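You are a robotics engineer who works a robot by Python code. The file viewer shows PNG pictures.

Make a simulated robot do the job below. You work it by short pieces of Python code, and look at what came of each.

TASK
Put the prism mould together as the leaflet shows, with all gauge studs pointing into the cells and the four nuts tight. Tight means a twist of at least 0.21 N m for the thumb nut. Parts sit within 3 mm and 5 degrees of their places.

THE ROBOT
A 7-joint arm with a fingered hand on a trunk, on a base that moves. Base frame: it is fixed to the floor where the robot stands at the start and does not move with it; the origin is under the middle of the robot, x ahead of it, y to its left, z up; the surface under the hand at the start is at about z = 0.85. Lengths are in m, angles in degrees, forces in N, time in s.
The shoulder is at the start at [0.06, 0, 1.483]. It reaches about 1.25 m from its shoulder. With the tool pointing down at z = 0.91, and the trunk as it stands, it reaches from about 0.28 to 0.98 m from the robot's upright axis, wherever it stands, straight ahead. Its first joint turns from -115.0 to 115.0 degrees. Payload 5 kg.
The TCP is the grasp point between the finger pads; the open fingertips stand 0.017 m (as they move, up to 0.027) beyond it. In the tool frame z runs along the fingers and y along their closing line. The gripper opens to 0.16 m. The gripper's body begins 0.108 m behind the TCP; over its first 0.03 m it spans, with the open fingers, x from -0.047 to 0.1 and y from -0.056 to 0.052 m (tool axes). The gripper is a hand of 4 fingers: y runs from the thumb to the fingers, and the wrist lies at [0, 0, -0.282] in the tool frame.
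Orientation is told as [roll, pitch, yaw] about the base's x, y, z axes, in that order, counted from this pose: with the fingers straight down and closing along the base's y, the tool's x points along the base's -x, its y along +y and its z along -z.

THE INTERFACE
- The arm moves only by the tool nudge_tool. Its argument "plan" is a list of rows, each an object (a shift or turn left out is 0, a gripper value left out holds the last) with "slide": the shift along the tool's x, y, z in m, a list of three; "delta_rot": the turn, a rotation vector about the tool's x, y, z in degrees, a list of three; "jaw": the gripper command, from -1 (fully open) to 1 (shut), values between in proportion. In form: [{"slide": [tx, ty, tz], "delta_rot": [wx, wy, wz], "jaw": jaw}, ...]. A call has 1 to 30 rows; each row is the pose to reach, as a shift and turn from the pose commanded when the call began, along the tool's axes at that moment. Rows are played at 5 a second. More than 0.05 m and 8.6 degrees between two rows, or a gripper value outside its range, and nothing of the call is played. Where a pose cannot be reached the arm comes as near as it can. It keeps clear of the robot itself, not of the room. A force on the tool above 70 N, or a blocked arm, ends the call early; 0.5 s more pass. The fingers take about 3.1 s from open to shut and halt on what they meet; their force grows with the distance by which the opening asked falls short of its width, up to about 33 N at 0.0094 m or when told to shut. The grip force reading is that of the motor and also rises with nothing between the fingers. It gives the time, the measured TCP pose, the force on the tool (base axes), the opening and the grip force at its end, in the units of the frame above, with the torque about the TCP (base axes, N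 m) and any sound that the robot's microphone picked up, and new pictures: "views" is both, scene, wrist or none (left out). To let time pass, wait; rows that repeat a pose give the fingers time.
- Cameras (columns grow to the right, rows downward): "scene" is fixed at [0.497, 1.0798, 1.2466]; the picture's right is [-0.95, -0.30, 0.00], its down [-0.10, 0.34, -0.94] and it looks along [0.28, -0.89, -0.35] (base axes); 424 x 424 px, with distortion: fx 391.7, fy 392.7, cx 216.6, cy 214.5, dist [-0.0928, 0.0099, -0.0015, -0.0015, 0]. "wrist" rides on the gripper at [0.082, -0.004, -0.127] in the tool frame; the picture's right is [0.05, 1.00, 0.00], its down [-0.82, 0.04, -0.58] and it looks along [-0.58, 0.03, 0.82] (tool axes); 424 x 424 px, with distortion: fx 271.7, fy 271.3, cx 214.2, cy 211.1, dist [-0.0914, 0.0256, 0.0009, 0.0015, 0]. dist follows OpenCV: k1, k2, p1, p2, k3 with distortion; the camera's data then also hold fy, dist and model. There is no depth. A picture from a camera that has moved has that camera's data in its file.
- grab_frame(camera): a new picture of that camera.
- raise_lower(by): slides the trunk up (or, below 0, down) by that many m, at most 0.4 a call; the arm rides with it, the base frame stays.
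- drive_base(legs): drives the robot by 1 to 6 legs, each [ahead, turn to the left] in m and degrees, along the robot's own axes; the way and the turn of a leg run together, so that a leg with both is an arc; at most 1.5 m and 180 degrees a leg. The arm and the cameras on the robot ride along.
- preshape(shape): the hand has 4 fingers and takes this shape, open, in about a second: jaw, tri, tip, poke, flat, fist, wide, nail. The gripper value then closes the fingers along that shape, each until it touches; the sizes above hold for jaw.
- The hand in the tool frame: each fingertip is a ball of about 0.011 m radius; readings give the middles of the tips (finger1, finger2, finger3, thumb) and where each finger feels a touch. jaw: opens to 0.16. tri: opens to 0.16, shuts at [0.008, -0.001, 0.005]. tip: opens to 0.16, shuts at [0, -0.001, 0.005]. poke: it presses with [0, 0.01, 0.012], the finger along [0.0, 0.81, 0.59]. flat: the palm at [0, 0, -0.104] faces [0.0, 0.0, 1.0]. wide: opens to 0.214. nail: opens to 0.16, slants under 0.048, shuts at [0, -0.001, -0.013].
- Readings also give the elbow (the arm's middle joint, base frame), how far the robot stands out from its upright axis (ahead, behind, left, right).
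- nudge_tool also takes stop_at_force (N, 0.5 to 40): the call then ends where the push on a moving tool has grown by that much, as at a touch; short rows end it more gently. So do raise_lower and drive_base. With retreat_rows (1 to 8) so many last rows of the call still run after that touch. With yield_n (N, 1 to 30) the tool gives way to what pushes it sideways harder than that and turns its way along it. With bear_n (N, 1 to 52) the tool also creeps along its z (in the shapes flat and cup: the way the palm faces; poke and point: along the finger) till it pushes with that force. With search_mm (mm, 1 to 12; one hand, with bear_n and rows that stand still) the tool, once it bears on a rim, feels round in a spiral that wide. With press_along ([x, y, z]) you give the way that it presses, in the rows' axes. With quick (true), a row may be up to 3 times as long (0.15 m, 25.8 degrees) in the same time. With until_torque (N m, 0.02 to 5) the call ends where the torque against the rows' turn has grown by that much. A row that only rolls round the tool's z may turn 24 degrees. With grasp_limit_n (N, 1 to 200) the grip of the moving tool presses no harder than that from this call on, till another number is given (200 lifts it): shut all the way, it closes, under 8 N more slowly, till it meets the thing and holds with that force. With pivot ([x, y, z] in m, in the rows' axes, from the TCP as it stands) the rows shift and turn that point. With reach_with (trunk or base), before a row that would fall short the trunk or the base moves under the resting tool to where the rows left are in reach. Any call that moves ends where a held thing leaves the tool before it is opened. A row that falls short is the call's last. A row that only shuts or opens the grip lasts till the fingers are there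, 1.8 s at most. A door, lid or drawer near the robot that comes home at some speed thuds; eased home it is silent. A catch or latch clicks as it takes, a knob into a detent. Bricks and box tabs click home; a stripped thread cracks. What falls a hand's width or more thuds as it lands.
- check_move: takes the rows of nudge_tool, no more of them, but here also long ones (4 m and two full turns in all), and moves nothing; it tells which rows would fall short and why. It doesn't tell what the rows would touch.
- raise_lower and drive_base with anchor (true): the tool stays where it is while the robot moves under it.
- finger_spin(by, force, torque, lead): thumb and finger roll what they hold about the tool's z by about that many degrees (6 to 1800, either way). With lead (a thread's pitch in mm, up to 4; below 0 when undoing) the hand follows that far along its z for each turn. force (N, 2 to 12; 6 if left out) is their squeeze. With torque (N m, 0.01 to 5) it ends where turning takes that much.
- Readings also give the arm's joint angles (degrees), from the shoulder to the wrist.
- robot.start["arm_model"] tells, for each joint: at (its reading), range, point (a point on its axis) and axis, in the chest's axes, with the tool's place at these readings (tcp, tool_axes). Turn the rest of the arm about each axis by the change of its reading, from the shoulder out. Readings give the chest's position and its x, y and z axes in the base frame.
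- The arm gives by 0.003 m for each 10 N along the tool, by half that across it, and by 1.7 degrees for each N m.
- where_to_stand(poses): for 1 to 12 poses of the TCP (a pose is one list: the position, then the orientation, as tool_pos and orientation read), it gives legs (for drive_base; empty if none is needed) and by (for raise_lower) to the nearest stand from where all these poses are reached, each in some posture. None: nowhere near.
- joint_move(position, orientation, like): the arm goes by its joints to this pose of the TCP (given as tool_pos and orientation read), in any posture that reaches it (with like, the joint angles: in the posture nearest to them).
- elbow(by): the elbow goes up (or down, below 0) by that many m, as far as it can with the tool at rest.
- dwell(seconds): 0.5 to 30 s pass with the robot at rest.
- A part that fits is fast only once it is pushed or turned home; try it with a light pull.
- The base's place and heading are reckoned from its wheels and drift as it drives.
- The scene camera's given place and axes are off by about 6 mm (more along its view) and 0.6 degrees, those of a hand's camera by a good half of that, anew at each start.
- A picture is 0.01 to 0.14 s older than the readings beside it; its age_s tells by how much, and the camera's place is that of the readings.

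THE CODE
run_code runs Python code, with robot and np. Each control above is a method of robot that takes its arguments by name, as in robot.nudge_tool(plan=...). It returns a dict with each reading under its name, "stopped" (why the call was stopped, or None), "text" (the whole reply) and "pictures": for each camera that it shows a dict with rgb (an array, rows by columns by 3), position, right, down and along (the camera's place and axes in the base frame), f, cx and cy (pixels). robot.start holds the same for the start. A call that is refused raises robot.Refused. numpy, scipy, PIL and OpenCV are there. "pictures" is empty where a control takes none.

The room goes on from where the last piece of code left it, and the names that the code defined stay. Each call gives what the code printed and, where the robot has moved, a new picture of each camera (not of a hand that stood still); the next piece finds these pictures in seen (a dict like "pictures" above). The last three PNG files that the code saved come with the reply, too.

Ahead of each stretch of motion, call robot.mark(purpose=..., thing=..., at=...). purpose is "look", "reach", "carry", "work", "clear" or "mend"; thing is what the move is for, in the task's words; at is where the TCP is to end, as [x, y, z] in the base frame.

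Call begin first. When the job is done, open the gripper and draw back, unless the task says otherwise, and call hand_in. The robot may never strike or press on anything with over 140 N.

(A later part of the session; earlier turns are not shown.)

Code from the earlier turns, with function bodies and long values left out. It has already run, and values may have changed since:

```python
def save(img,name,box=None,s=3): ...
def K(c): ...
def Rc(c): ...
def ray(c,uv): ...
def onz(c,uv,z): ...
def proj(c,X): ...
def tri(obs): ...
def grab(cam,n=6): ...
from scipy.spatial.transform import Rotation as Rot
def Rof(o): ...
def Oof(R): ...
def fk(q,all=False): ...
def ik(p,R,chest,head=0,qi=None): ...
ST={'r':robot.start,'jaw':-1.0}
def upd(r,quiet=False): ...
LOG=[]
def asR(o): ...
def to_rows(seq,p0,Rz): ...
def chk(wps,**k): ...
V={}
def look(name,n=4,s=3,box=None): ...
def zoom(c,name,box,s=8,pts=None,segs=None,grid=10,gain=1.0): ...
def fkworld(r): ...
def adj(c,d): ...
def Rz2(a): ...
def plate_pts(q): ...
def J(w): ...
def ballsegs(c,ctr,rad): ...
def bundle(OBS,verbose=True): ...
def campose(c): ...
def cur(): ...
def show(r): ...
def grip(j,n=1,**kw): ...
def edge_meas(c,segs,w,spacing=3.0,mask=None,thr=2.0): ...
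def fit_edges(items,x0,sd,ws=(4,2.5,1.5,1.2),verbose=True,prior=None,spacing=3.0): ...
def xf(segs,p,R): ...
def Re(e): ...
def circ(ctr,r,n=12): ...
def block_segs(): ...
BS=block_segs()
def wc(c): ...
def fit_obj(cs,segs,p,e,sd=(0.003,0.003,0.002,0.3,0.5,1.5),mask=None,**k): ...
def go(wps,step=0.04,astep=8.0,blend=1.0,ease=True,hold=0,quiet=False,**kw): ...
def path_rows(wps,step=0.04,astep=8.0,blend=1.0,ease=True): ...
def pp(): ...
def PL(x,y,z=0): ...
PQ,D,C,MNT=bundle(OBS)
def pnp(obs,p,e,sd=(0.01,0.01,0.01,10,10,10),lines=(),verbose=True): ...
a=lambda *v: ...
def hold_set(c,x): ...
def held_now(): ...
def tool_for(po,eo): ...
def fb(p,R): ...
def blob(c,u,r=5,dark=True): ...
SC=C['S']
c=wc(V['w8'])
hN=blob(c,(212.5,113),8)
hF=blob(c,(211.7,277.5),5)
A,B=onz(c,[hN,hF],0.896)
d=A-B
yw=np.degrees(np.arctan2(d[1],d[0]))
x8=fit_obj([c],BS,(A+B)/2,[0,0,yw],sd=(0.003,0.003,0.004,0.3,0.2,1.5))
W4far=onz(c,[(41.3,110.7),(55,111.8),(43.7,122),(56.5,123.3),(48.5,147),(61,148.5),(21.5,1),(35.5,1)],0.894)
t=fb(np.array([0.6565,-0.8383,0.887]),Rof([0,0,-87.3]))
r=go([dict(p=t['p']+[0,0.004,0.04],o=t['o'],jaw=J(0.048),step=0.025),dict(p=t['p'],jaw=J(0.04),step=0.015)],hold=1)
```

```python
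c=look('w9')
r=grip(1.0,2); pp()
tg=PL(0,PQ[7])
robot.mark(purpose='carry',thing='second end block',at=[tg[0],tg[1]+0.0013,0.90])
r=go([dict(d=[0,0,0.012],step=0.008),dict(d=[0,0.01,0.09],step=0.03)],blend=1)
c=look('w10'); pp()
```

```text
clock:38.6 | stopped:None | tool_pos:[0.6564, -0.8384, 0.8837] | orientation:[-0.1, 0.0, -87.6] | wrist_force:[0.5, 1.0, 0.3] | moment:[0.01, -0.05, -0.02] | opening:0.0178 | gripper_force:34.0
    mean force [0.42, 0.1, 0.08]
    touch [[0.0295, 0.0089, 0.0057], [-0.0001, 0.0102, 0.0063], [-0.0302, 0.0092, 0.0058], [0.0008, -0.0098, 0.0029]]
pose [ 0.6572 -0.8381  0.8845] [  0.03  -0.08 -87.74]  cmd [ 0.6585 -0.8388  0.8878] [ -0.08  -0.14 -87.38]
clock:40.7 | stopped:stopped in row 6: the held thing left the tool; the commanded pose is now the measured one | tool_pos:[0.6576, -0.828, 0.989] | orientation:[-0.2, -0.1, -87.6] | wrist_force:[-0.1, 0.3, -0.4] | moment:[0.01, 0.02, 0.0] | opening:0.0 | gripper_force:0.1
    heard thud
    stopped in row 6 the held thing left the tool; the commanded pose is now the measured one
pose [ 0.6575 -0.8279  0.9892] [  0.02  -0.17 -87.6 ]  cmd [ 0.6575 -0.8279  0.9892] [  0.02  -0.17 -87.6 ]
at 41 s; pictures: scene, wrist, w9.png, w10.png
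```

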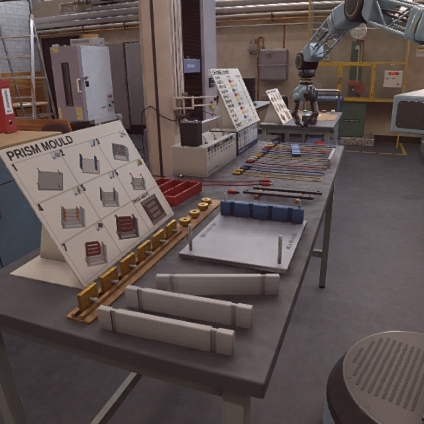

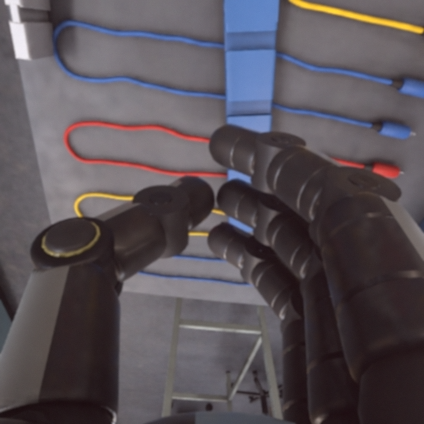

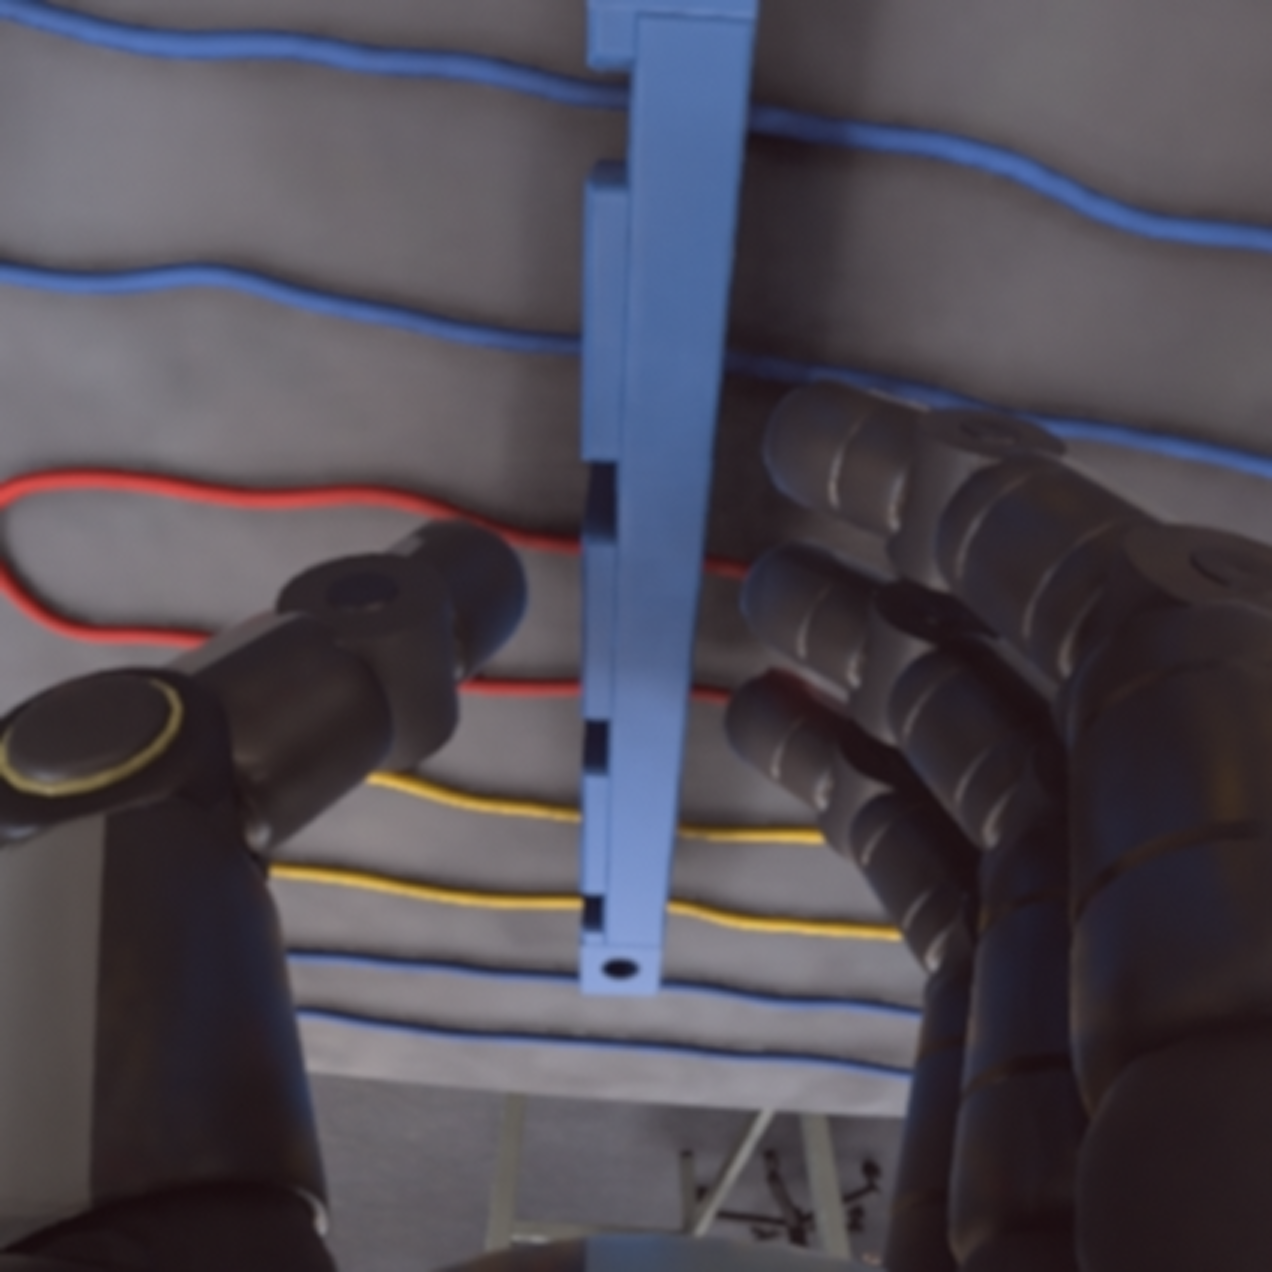

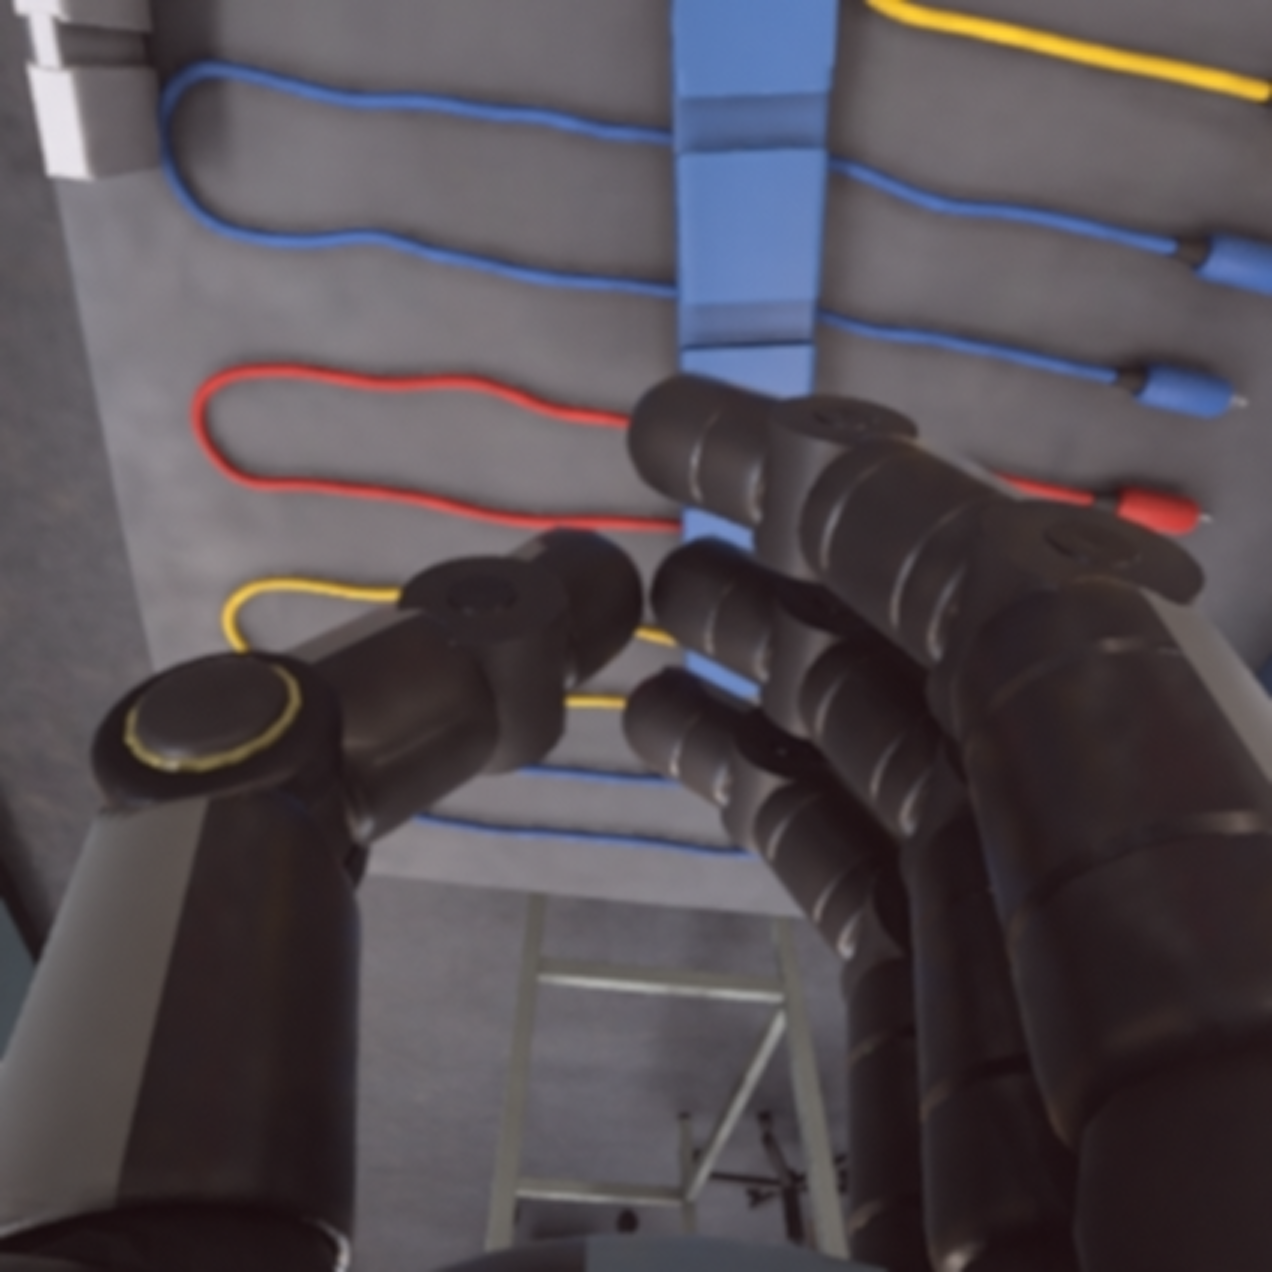

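```python
print(LOG[-1]['text'])
c=wc(V['w10']); zoom(c,'a.png',(200,0,300,140),9,gain=1.2)
S4=grab('scene',8); zoom(S4,'s.png',(270,125,350,185),14,gain=1.2)
G=onz(c,[(225.5,32),(276.5,30.5),(225.7,50.8),(275.3,49),(226.7,100),(272,101),(227,115.5),(271,114)],0.8735); print(G)
```

```text
clock: 40.7
tool_pos: [0.6576, -0.828, 0.989]
orientation: [-0.2, -0.1, -87.6]
wrist_force: [-0.1, 0.3, -0.4]
moment: [0.01, 0.02, 0.0]
opening: 0.0
gripper_force: 0.1
shape: jaw
fingertips: [[0.0298, 0.0074, 0.0062], [-0.0003, 0.0134, 0.0062], [-0.0301, 0.01, 0.0057], [-0.0003, -0.0115, 0.0039]]
joint angles: [40.3, 67.1, 2.0, 50.7, -2.3, 62.2, -61.2]
elbow: [0.4362, -0.4575, 1.4492]
joints allow a turn about the tool's z of: [250.0, -120.0]
trunk travel left (down, up): [-0.649, 0.341]
robot x, y, heading: [0.1489, -0.0264, -20.5]
stands out: [0.833, 0.31, 0.35, 0.64]
chest position: [0.1457, -0.0246, 1.294]
chest axes: [[0.9373, -0.3486, -0.0001], [0.3486, 0.9373, 0.0002], [0.0, -0.0002, 1.0]]
heard: thud
stopped in row 6: the held thing left the tool; the commanded pose is now the measured one
[[ 0.6596 -0.7472  0.8735]
 [ 0.6984 -0.742   0.8735]
 [ 0.6613 -0.7602  0.8735]
 [ 0.7002 -0.7548  0.8735]
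 [ 0.6667 -0.7981  0.8735]
 [ 0.7058 -0.7948  0.8735]
 [ 0.6686 -0.8113  0.8735]
 [ 0.7072 -0.806   0.8735]]
at 41 s; pictures: a.png, s.png
```

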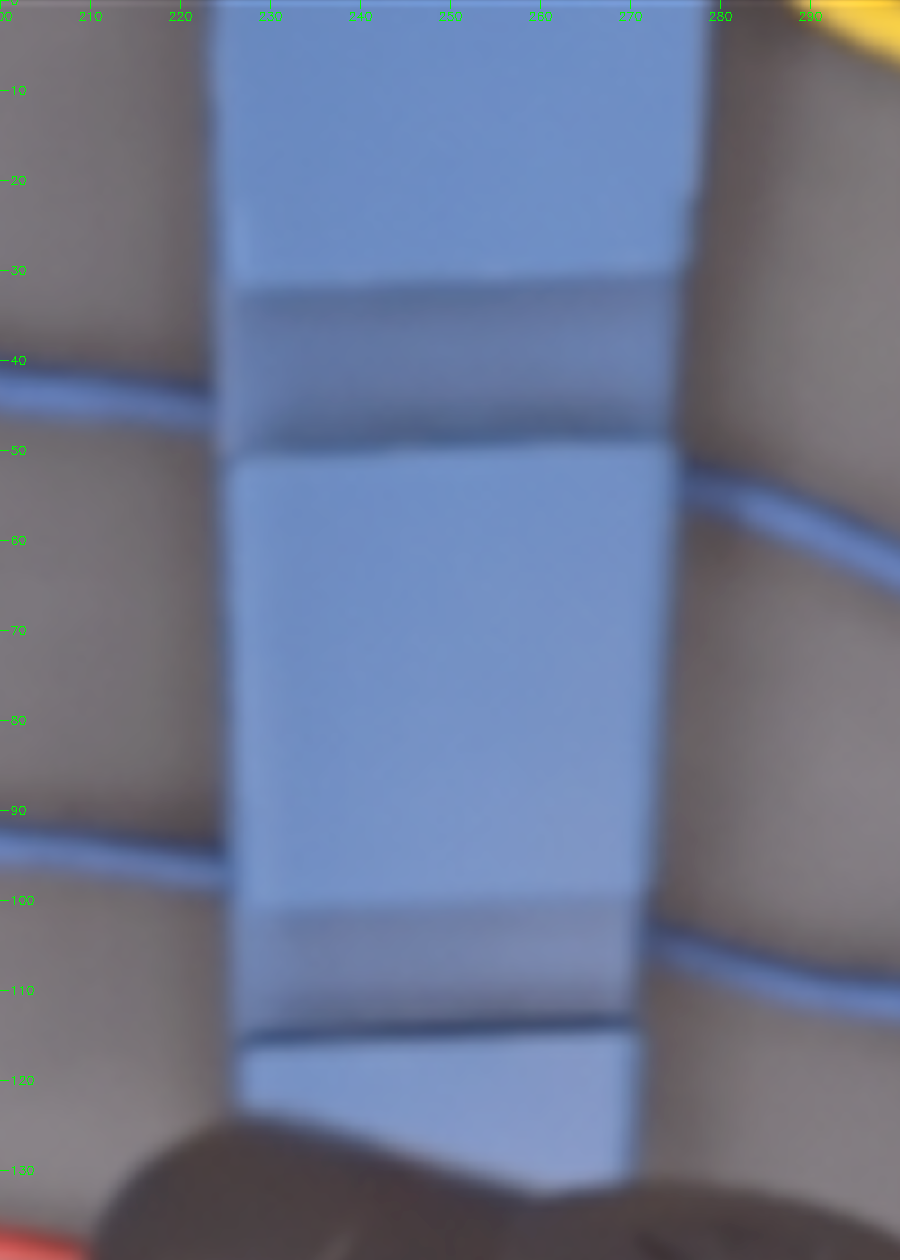

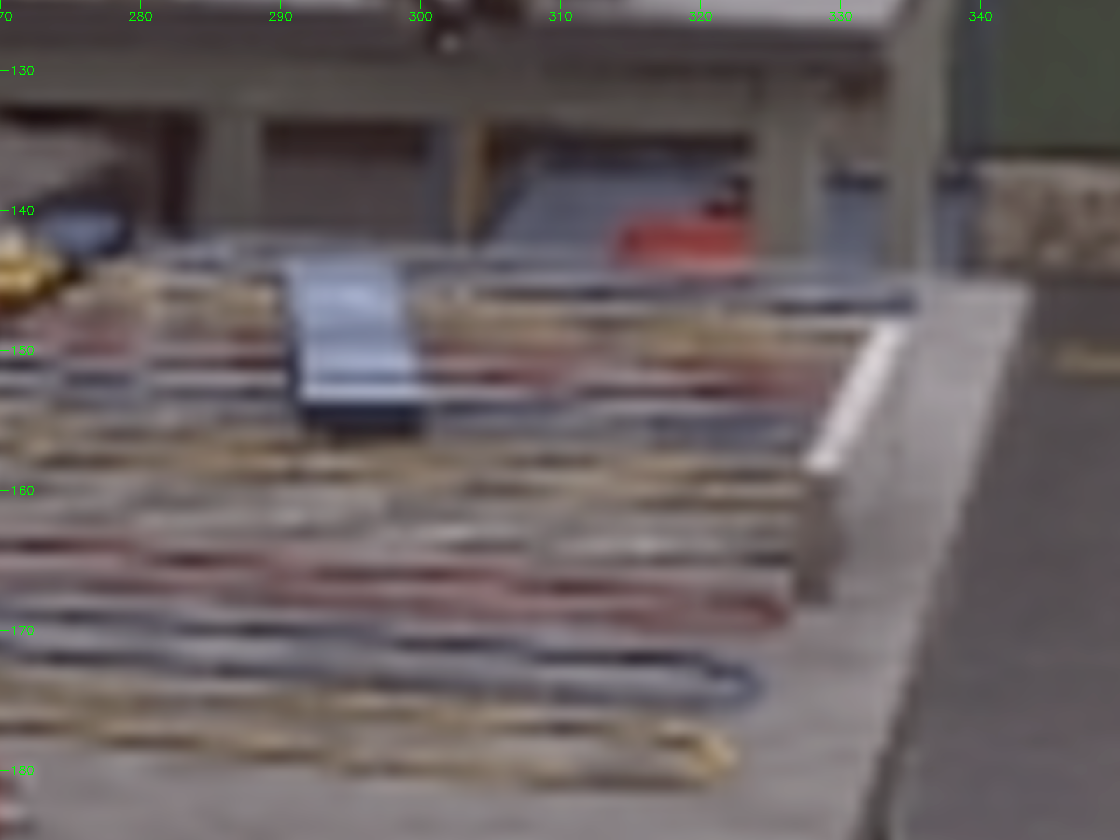

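```python
robot.mark(purpose='mend',thing='second end block',at=[0.677,-0.729,0.872])
def shape(s):
    r=upd(robot.preshape(shape=s)); ST['jaw']=-1.0; print(r['fingertips']); return r
shape('tip')
def TR(o,rx=0,ry=0): return Rof(o)@Rot.from_euler('xy',[rx,ry],degrees=True).as_matrix()
r=go(dict(p=[0.6775,-0.722,0.93],o=TR([0,0,-82.1],-2.5),jaw=J(0.062),n=9),hold=1)
print(r['fingertips']); pp(); c=look('w11')
```

```text
clock:41.6 | stopped:None | tool_pos:[0.6576, -0.828, 0.9888] | orientation:[-0.2, -0.1, -87.6] | wrist_force:[-0.3, 0.1, -0.1] | moment:[0.03, 0.02, 0.01] | opening:0.1595 | gripper_force:0.1
[[0.0298, 0.1155, -0.0077], [0.0004, 0.0841, 0.0084], [-0.0296, 0.1142, -0.0073], [-0.0003, -0.0854, 0.008]]
clock:44.3 | stopped:None | tool_pos:[0.6775, -0.7227, 0.9289] | orientation:[2.7, -0.1, -82.1] | wrist_force:[0.0, -0.6, 0.0] | moment:[-0.04, -0.02, 0.02] | opening:0.0609 | gripper_force:0.0
[[0.0301, 0.1228, -0.0133], [-0.0003, 0.0365, 0.0055], [-0.0303, 0.1224, -0.0132], [0.0001, -0.0457, 0.0039]]
pose [ 0.6769 -0.7234  0.9292] [  2.62  -0.21 -82.08]  cmd [ 0.6775 -0.722   0.93  ] [  2.5   0.  -82.1]
at 44 s; pictures: scene, wrist, w11.png
```

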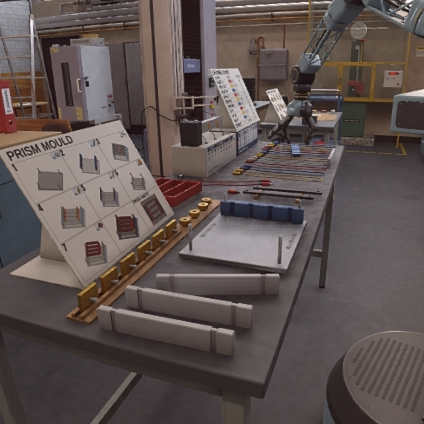

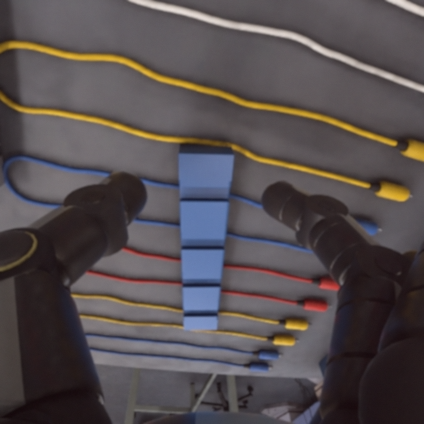

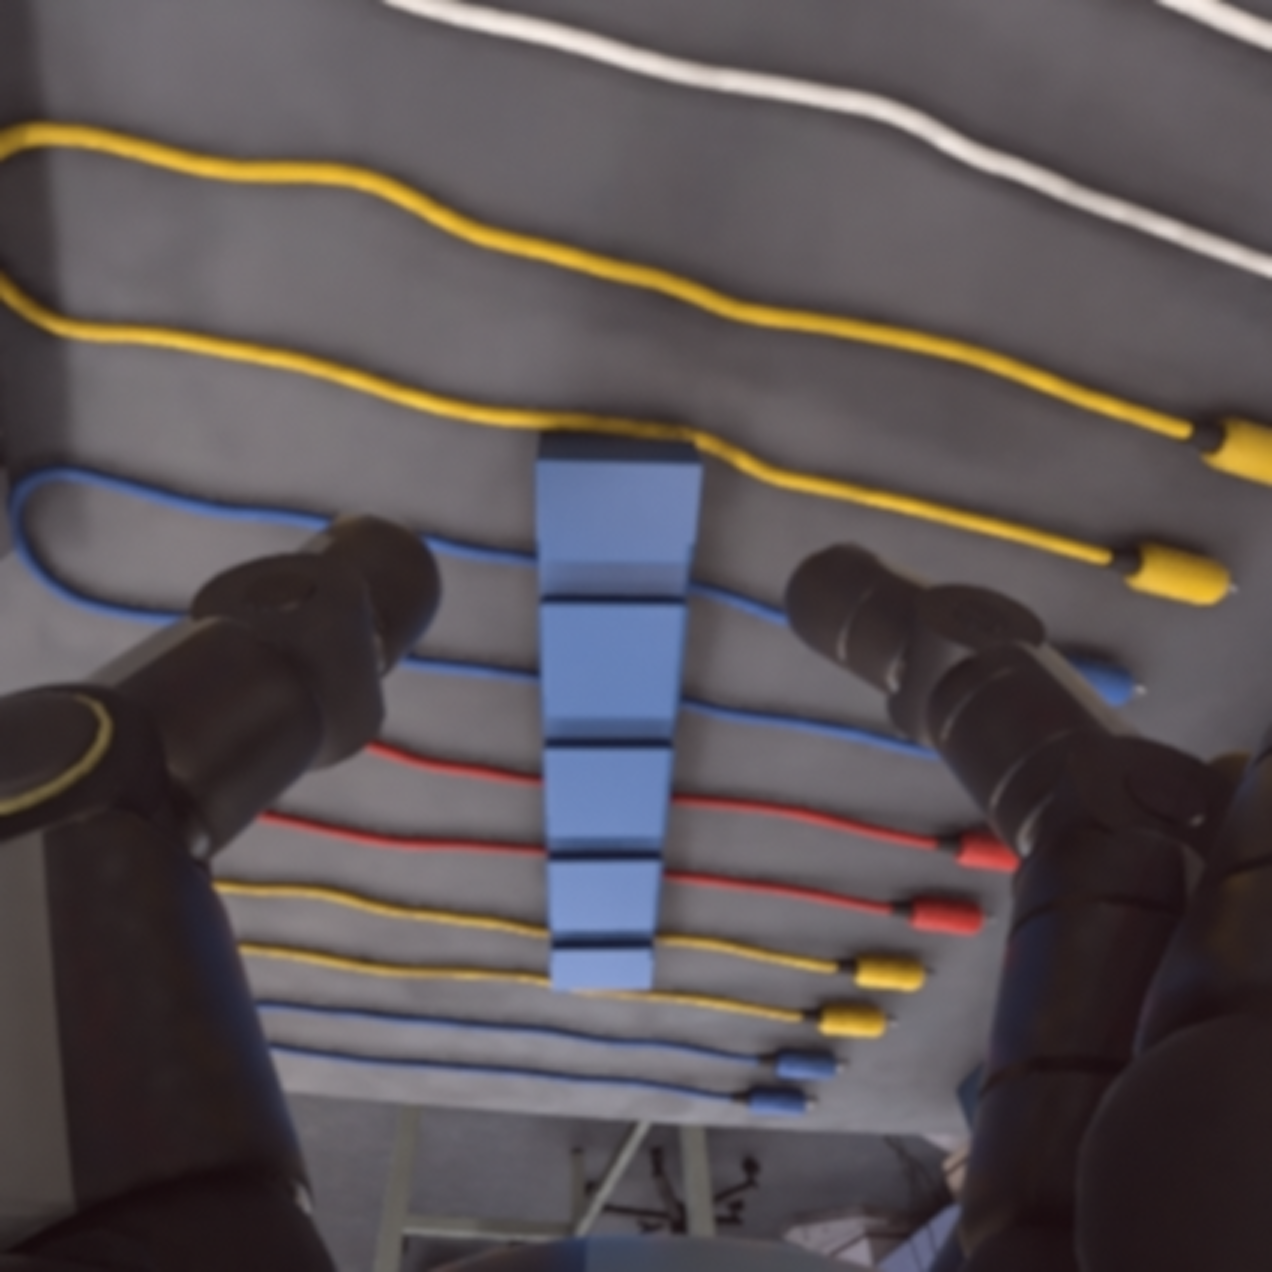

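```python
c=wc(V['w11'])
a=lambda *v:np.array(v,float)/1000
LS=np.array([(a(-112,-19,0),a(-112,19,0)),(a(112,-19,0),a(112,19,0)),(a(-110,-20,0),a(110,-20,0)),(a(-110,20,0),a(110,20,0))])
xl=fit_obj([c],LS,[0.6906,-0.828,0.8735],[0,0,97.9],sd=(0.003,0.003,0.002,0.1,0.1,1.5))
hole=xl[:3]+Re(xl[3:])@a(100.5,0,-10); print(hole)
zoom(c,'a.png',(160,135,250,340),5,segs=xf(LS,xl[:3],Re(xl[3:])))
Rt=TR([0,0,xl[5]-180],-1.8)
pt=np.array([hole[0],hole[1],0.8535+0.0125])-Rt@np.array([0,-0.0035,0.005]); print(pt)
t=fb(pt,Rt)
r=go([dict(p=t['p']+[0,0,0.012],o=t['o'],step=0.015),dict(p=t['p'],step=0.004)],hold=1,stop_at_force=4); pp()
```

```text
fit [ 0.6899 -0.8331  0.8696  0.0097  1.3039 98.2348] 
  sd [0.0001 0.0002 0.0003 0.0992 0.1173 0.0398] n 137 mad px 0.17
[ 0.6756 -0.7339  0.8573]
[ 0.6789 -0.7334  0.8711]
clock:47.3 | stopped:None | tool_pos:[0.6791, -0.7325, 0.8721] | orientation:[1.5, 0.3, -81.5] | wrist_force:[-0.5, -1.1, -0.6] | moment:[0.02, 0.02, 0.01] | opening:0.0622 | gripper_force:0.0
pose [ 0.6788 -0.7327  0.8722] [  1.54   0.22 -81.58]  cmd [ 0.6795 -0.732   0.8719] [  1.68   0.21 -81.79]
at 47 s; pictures: scene, wrist, a.png
```

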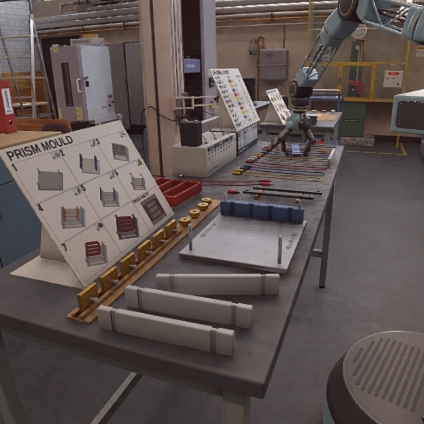

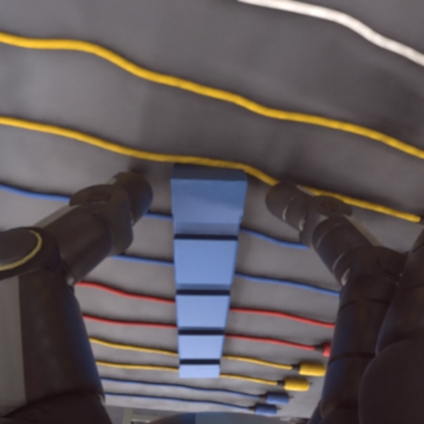

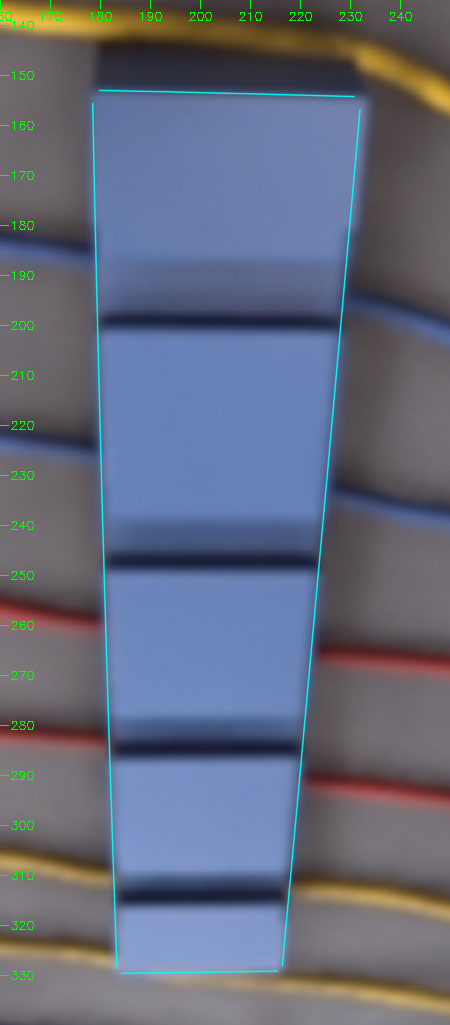

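```python
c2=wc(look('w12')); c1=wc(V['w11'])
zoom(c2,'a.png',(140,150,280,260),9,gain=1.3)
```

```text
at 47 s; pictures: w12.png, a.png
```

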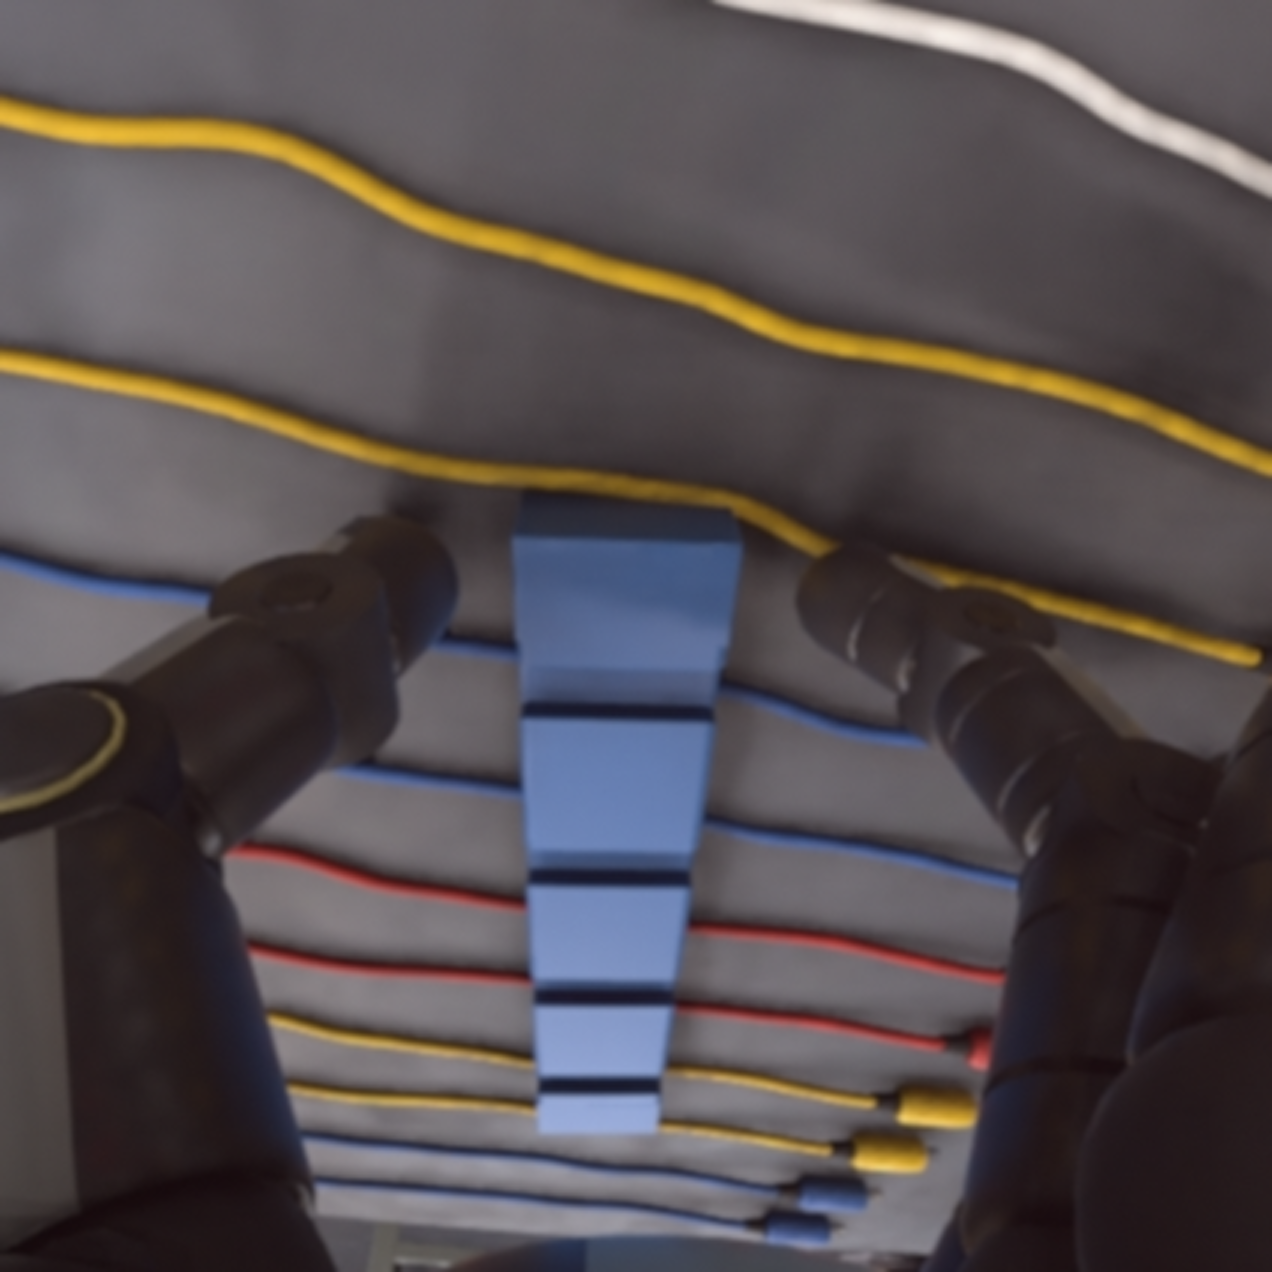

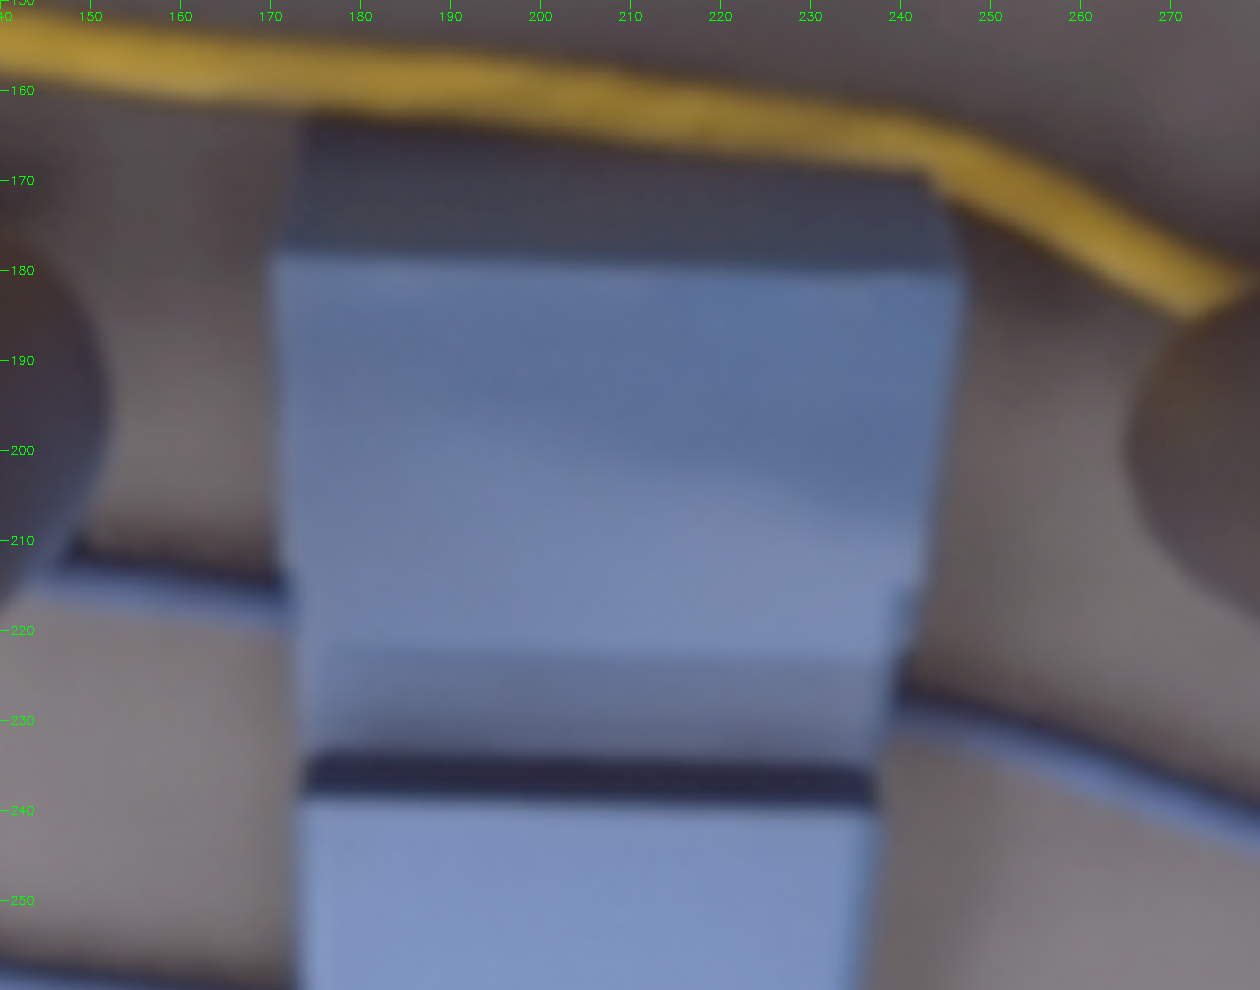

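```python
A,e1=tri([(c1,(178.4,153)),(c2,(170.2,178.2))]);B,e2=tri([(c1,(233.6,154.2)),(c2,(247.5,180.3))]);print(A,e1,B,e2,np.linalg.norm(A-B))
for c,us in ((c1,[(178.4,153),(233.6,154.2),(183.3,329.8),(217.3,329.2)]),(c2,[(170.2,178.2),(247.5,180.3),(179.3,377.7),(219.3,377)])):
    for z in (0.8715,0.8735):
        G=onz(c,us,z); print(z,G[:,:2].round(4).tolist(),np.linalg.norm(G[:2].mean(0)-G[2:].mean(0)))
p,R=cur(); G=onz(c2,[(170.2,178.2),(247.5,180.3)],0.8735).mean(0)
hole=G-Re([0,0,98.1])@a(11.5,0,10); print(hole,R.T@(hole-p),ST['r']['fingertips'])
```

```text
[ 0.654  -0.7218  0.8749] [array([-0.2, -0.1]), array([0.2, 0.1])] [ 0.6935 -0.7162  0.874 ] [array([ 0.4, -0.2]), array([-0.5,  0.2])] 0.0399152736220695
0.8715 [[0.6541, -0.7233], [0.6938, -0.7174], [0.6863, -0.9484], [0.7273, -0.9422]] 0.22729877385557393
0.8735 [[0.6542, -0.7224], [0.6934, -0.7166], [0.686, -0.9451], [0.7265, -0.9389]] 0.22483952449046402
0.8715 [[0.6538, -0.7236], [0.6945, -0.7173], [0.6873, -0.9531], [0.7284, -0.9457]] 0.2314563641634415
0.8735 [[0.6538, -0.7225], [0.6939, -0.7163], [0.6869, -0.9485], [0.7273, -0.9411]] 0.22785536385400992
[ 0.6755 -0.7308  0.8635] [ 0.0024 -0.0032  0.0086] [[0.0301, 0.1228, -0.0133], [-0.0005, 0.0413, 0.0058], [-0.0304, 0.1233, -0.0148], [-0.0006, -0.0435, 0.0033]]
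at 47 s; pictures: none, as the robot has not moved
```

```python
r=go(dict(d=R@np.array([0.0015,-0.0015,0.0007]),jaw=J(0.048),n=2))
r=grip(1.0,2,grasp_limit_n=10); print(r['fingertips']); pp()
r=go(dict(d=[0,-0.002,0.04],step=0.012),hold=2); print(r['fingertips']); pp()
c=look('w13')
```

```text
clock:48.7 | stopped:None | tool_pos:[0.6768, -0.7313, 0.8715] | orientation:[1.5, 0.3, -81.5] | wrist_force:[-0.7, -0.6, 0.3] | moment:[0.01, -0.03, 0.01] | opening:0.0482 | gripper_force:0.2
clock:50.4 | stopped:None | tool_pos:[0.6767, -0.7312, 0.8711] | orientation:[1.6, 0.4, -81.6] | wrist_force:[-0.4, 0.4, -0.3] | moment:[-0.01, 0.04, 0.01] | opening:0.0357 | gripper_force:10.0
    mean force [-0.09, 0.18, -0.05]
    touch [None, [-0.0001, 0.0181, 0.0067], None, [0.0008, -0.0209, 0.004]]
[[0.03, 0.1086, -0.0022], [0.0005, 0.0272, 0.0065], [-0.0301, 0.1056, 0.0003], [0.0004, -0.0308, 0.0044]]
pose [ 0.677  -0.7316  0.8716] [  1.53   0.26 -81.67]  cmd [ 0.6778 -0.7307  0.8711] [  1.68   0.21 -81.79]
clock:51.9 | stopped:None | tool_pos:[0.6775, -0.7337, 0.9111] | orientation:[1.6, 0.4, -81.6] | wrist_force:[-0.2, -0.3, -1.8] | moment:[0.04, 0.02, -0.02] | opening:0.0357 | gripper_force:10.2
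    mean force [-0.07, -0.21, -2.19]
    touch [None, [-0.0003, 0.0193, 0.0058], None, [0.0003, -0.0209, 0.0043]]
[[0.0298, 0.0965, 0.0043], [0.0005, 0.0272, 0.0065], [-0.0304, 0.1001, 0.0035], [0.0004, -0.0308, 0.0044]]
pose [ 0.6764 -0.7325  0.9101] [  1.56   0.34 -81.66]  cmd [ 0.6778 -0.7327  0.9111] [  1.68   0.21 -81.79]
at 52 s; pictures: scene, wrist, w13.png
```

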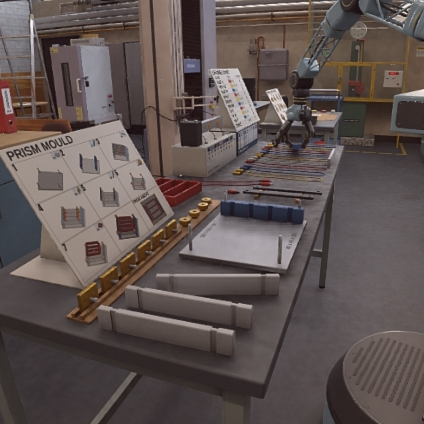

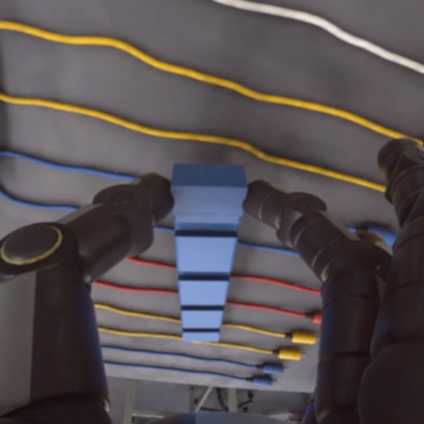

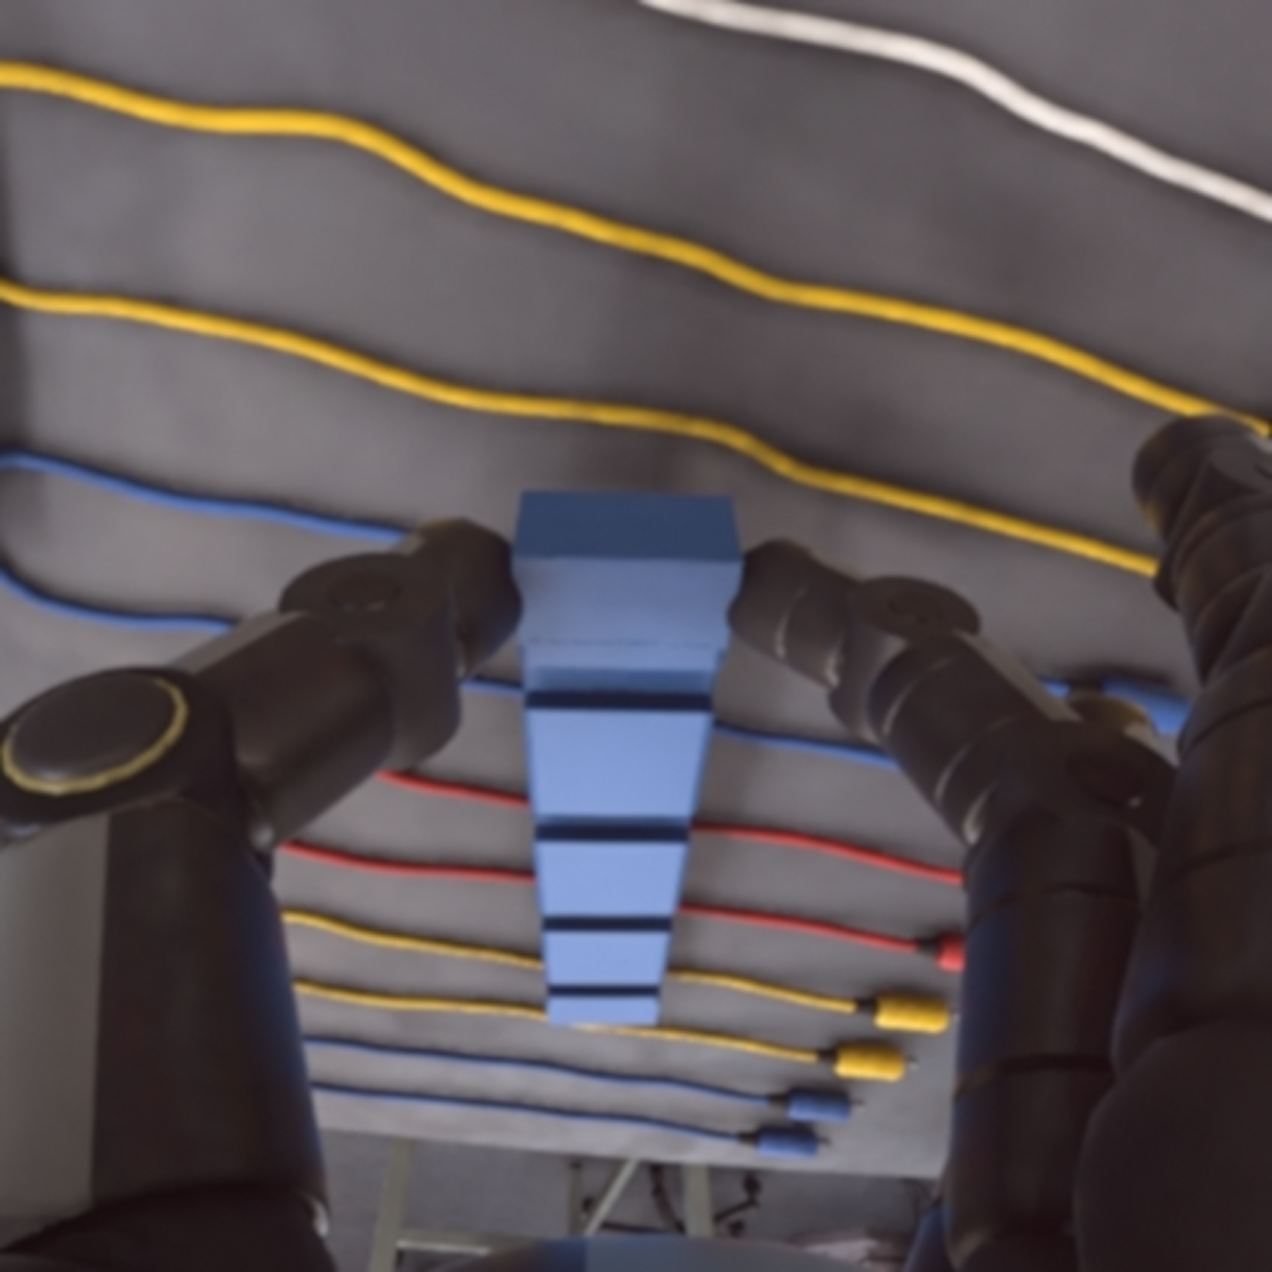

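```python
ZT=0.8538
wps=[dict(p=[0.678+0.004*k/12,-0.733-0.03*k/12,ZT+0.0055+0.2127*np.sin(np.radians(th))],n=1) for k,th in enumerate(np.linspace(19,86,13))]
wps+=[dict(d=[0,0,0.004],n=2),dict(d=[0,0,0.008],n=2)]
r=go(wps,hold=3); print(r['fingertips']); pp()
c=look('w14'); S5=grab('scene',8); zoom(S5,'s.png',(265,80,345,180),10,gain=1.2)
```

```text
clock:56.2 | stopped:None | tool_pos:[0.6812, -0.7664, 1.0836] | orientation:[1.6, 0.4, -81.6] | wrist_force:[0.2, 0.0, -4.3] | moment:[0.03, -0.01, 0.0] | opening:0.0357 | gripper_force:9.6
    mean force [0.02, 0.11, -3.96]
    touch [None, [0.0, 0.0185, 0.0063], None, [0.0, -0.0211, 0.0041]]
[[0.0298, 0.0965, 0.0043], [0.0005, 0.0272, 0.0065], [-0.0304, 0.1001, 0.0035], [0.0004, -0.0308, 0.0044]]
pose [ 0.6812 -0.7641  1.084 ] [  1.58   0.38 -81.68]  cmd [ 0.682  -0.763   1.0835] [  1.68   0.21 -81.79]
at 56 s; pictures: scene, wrist, w14.png, s.png
```

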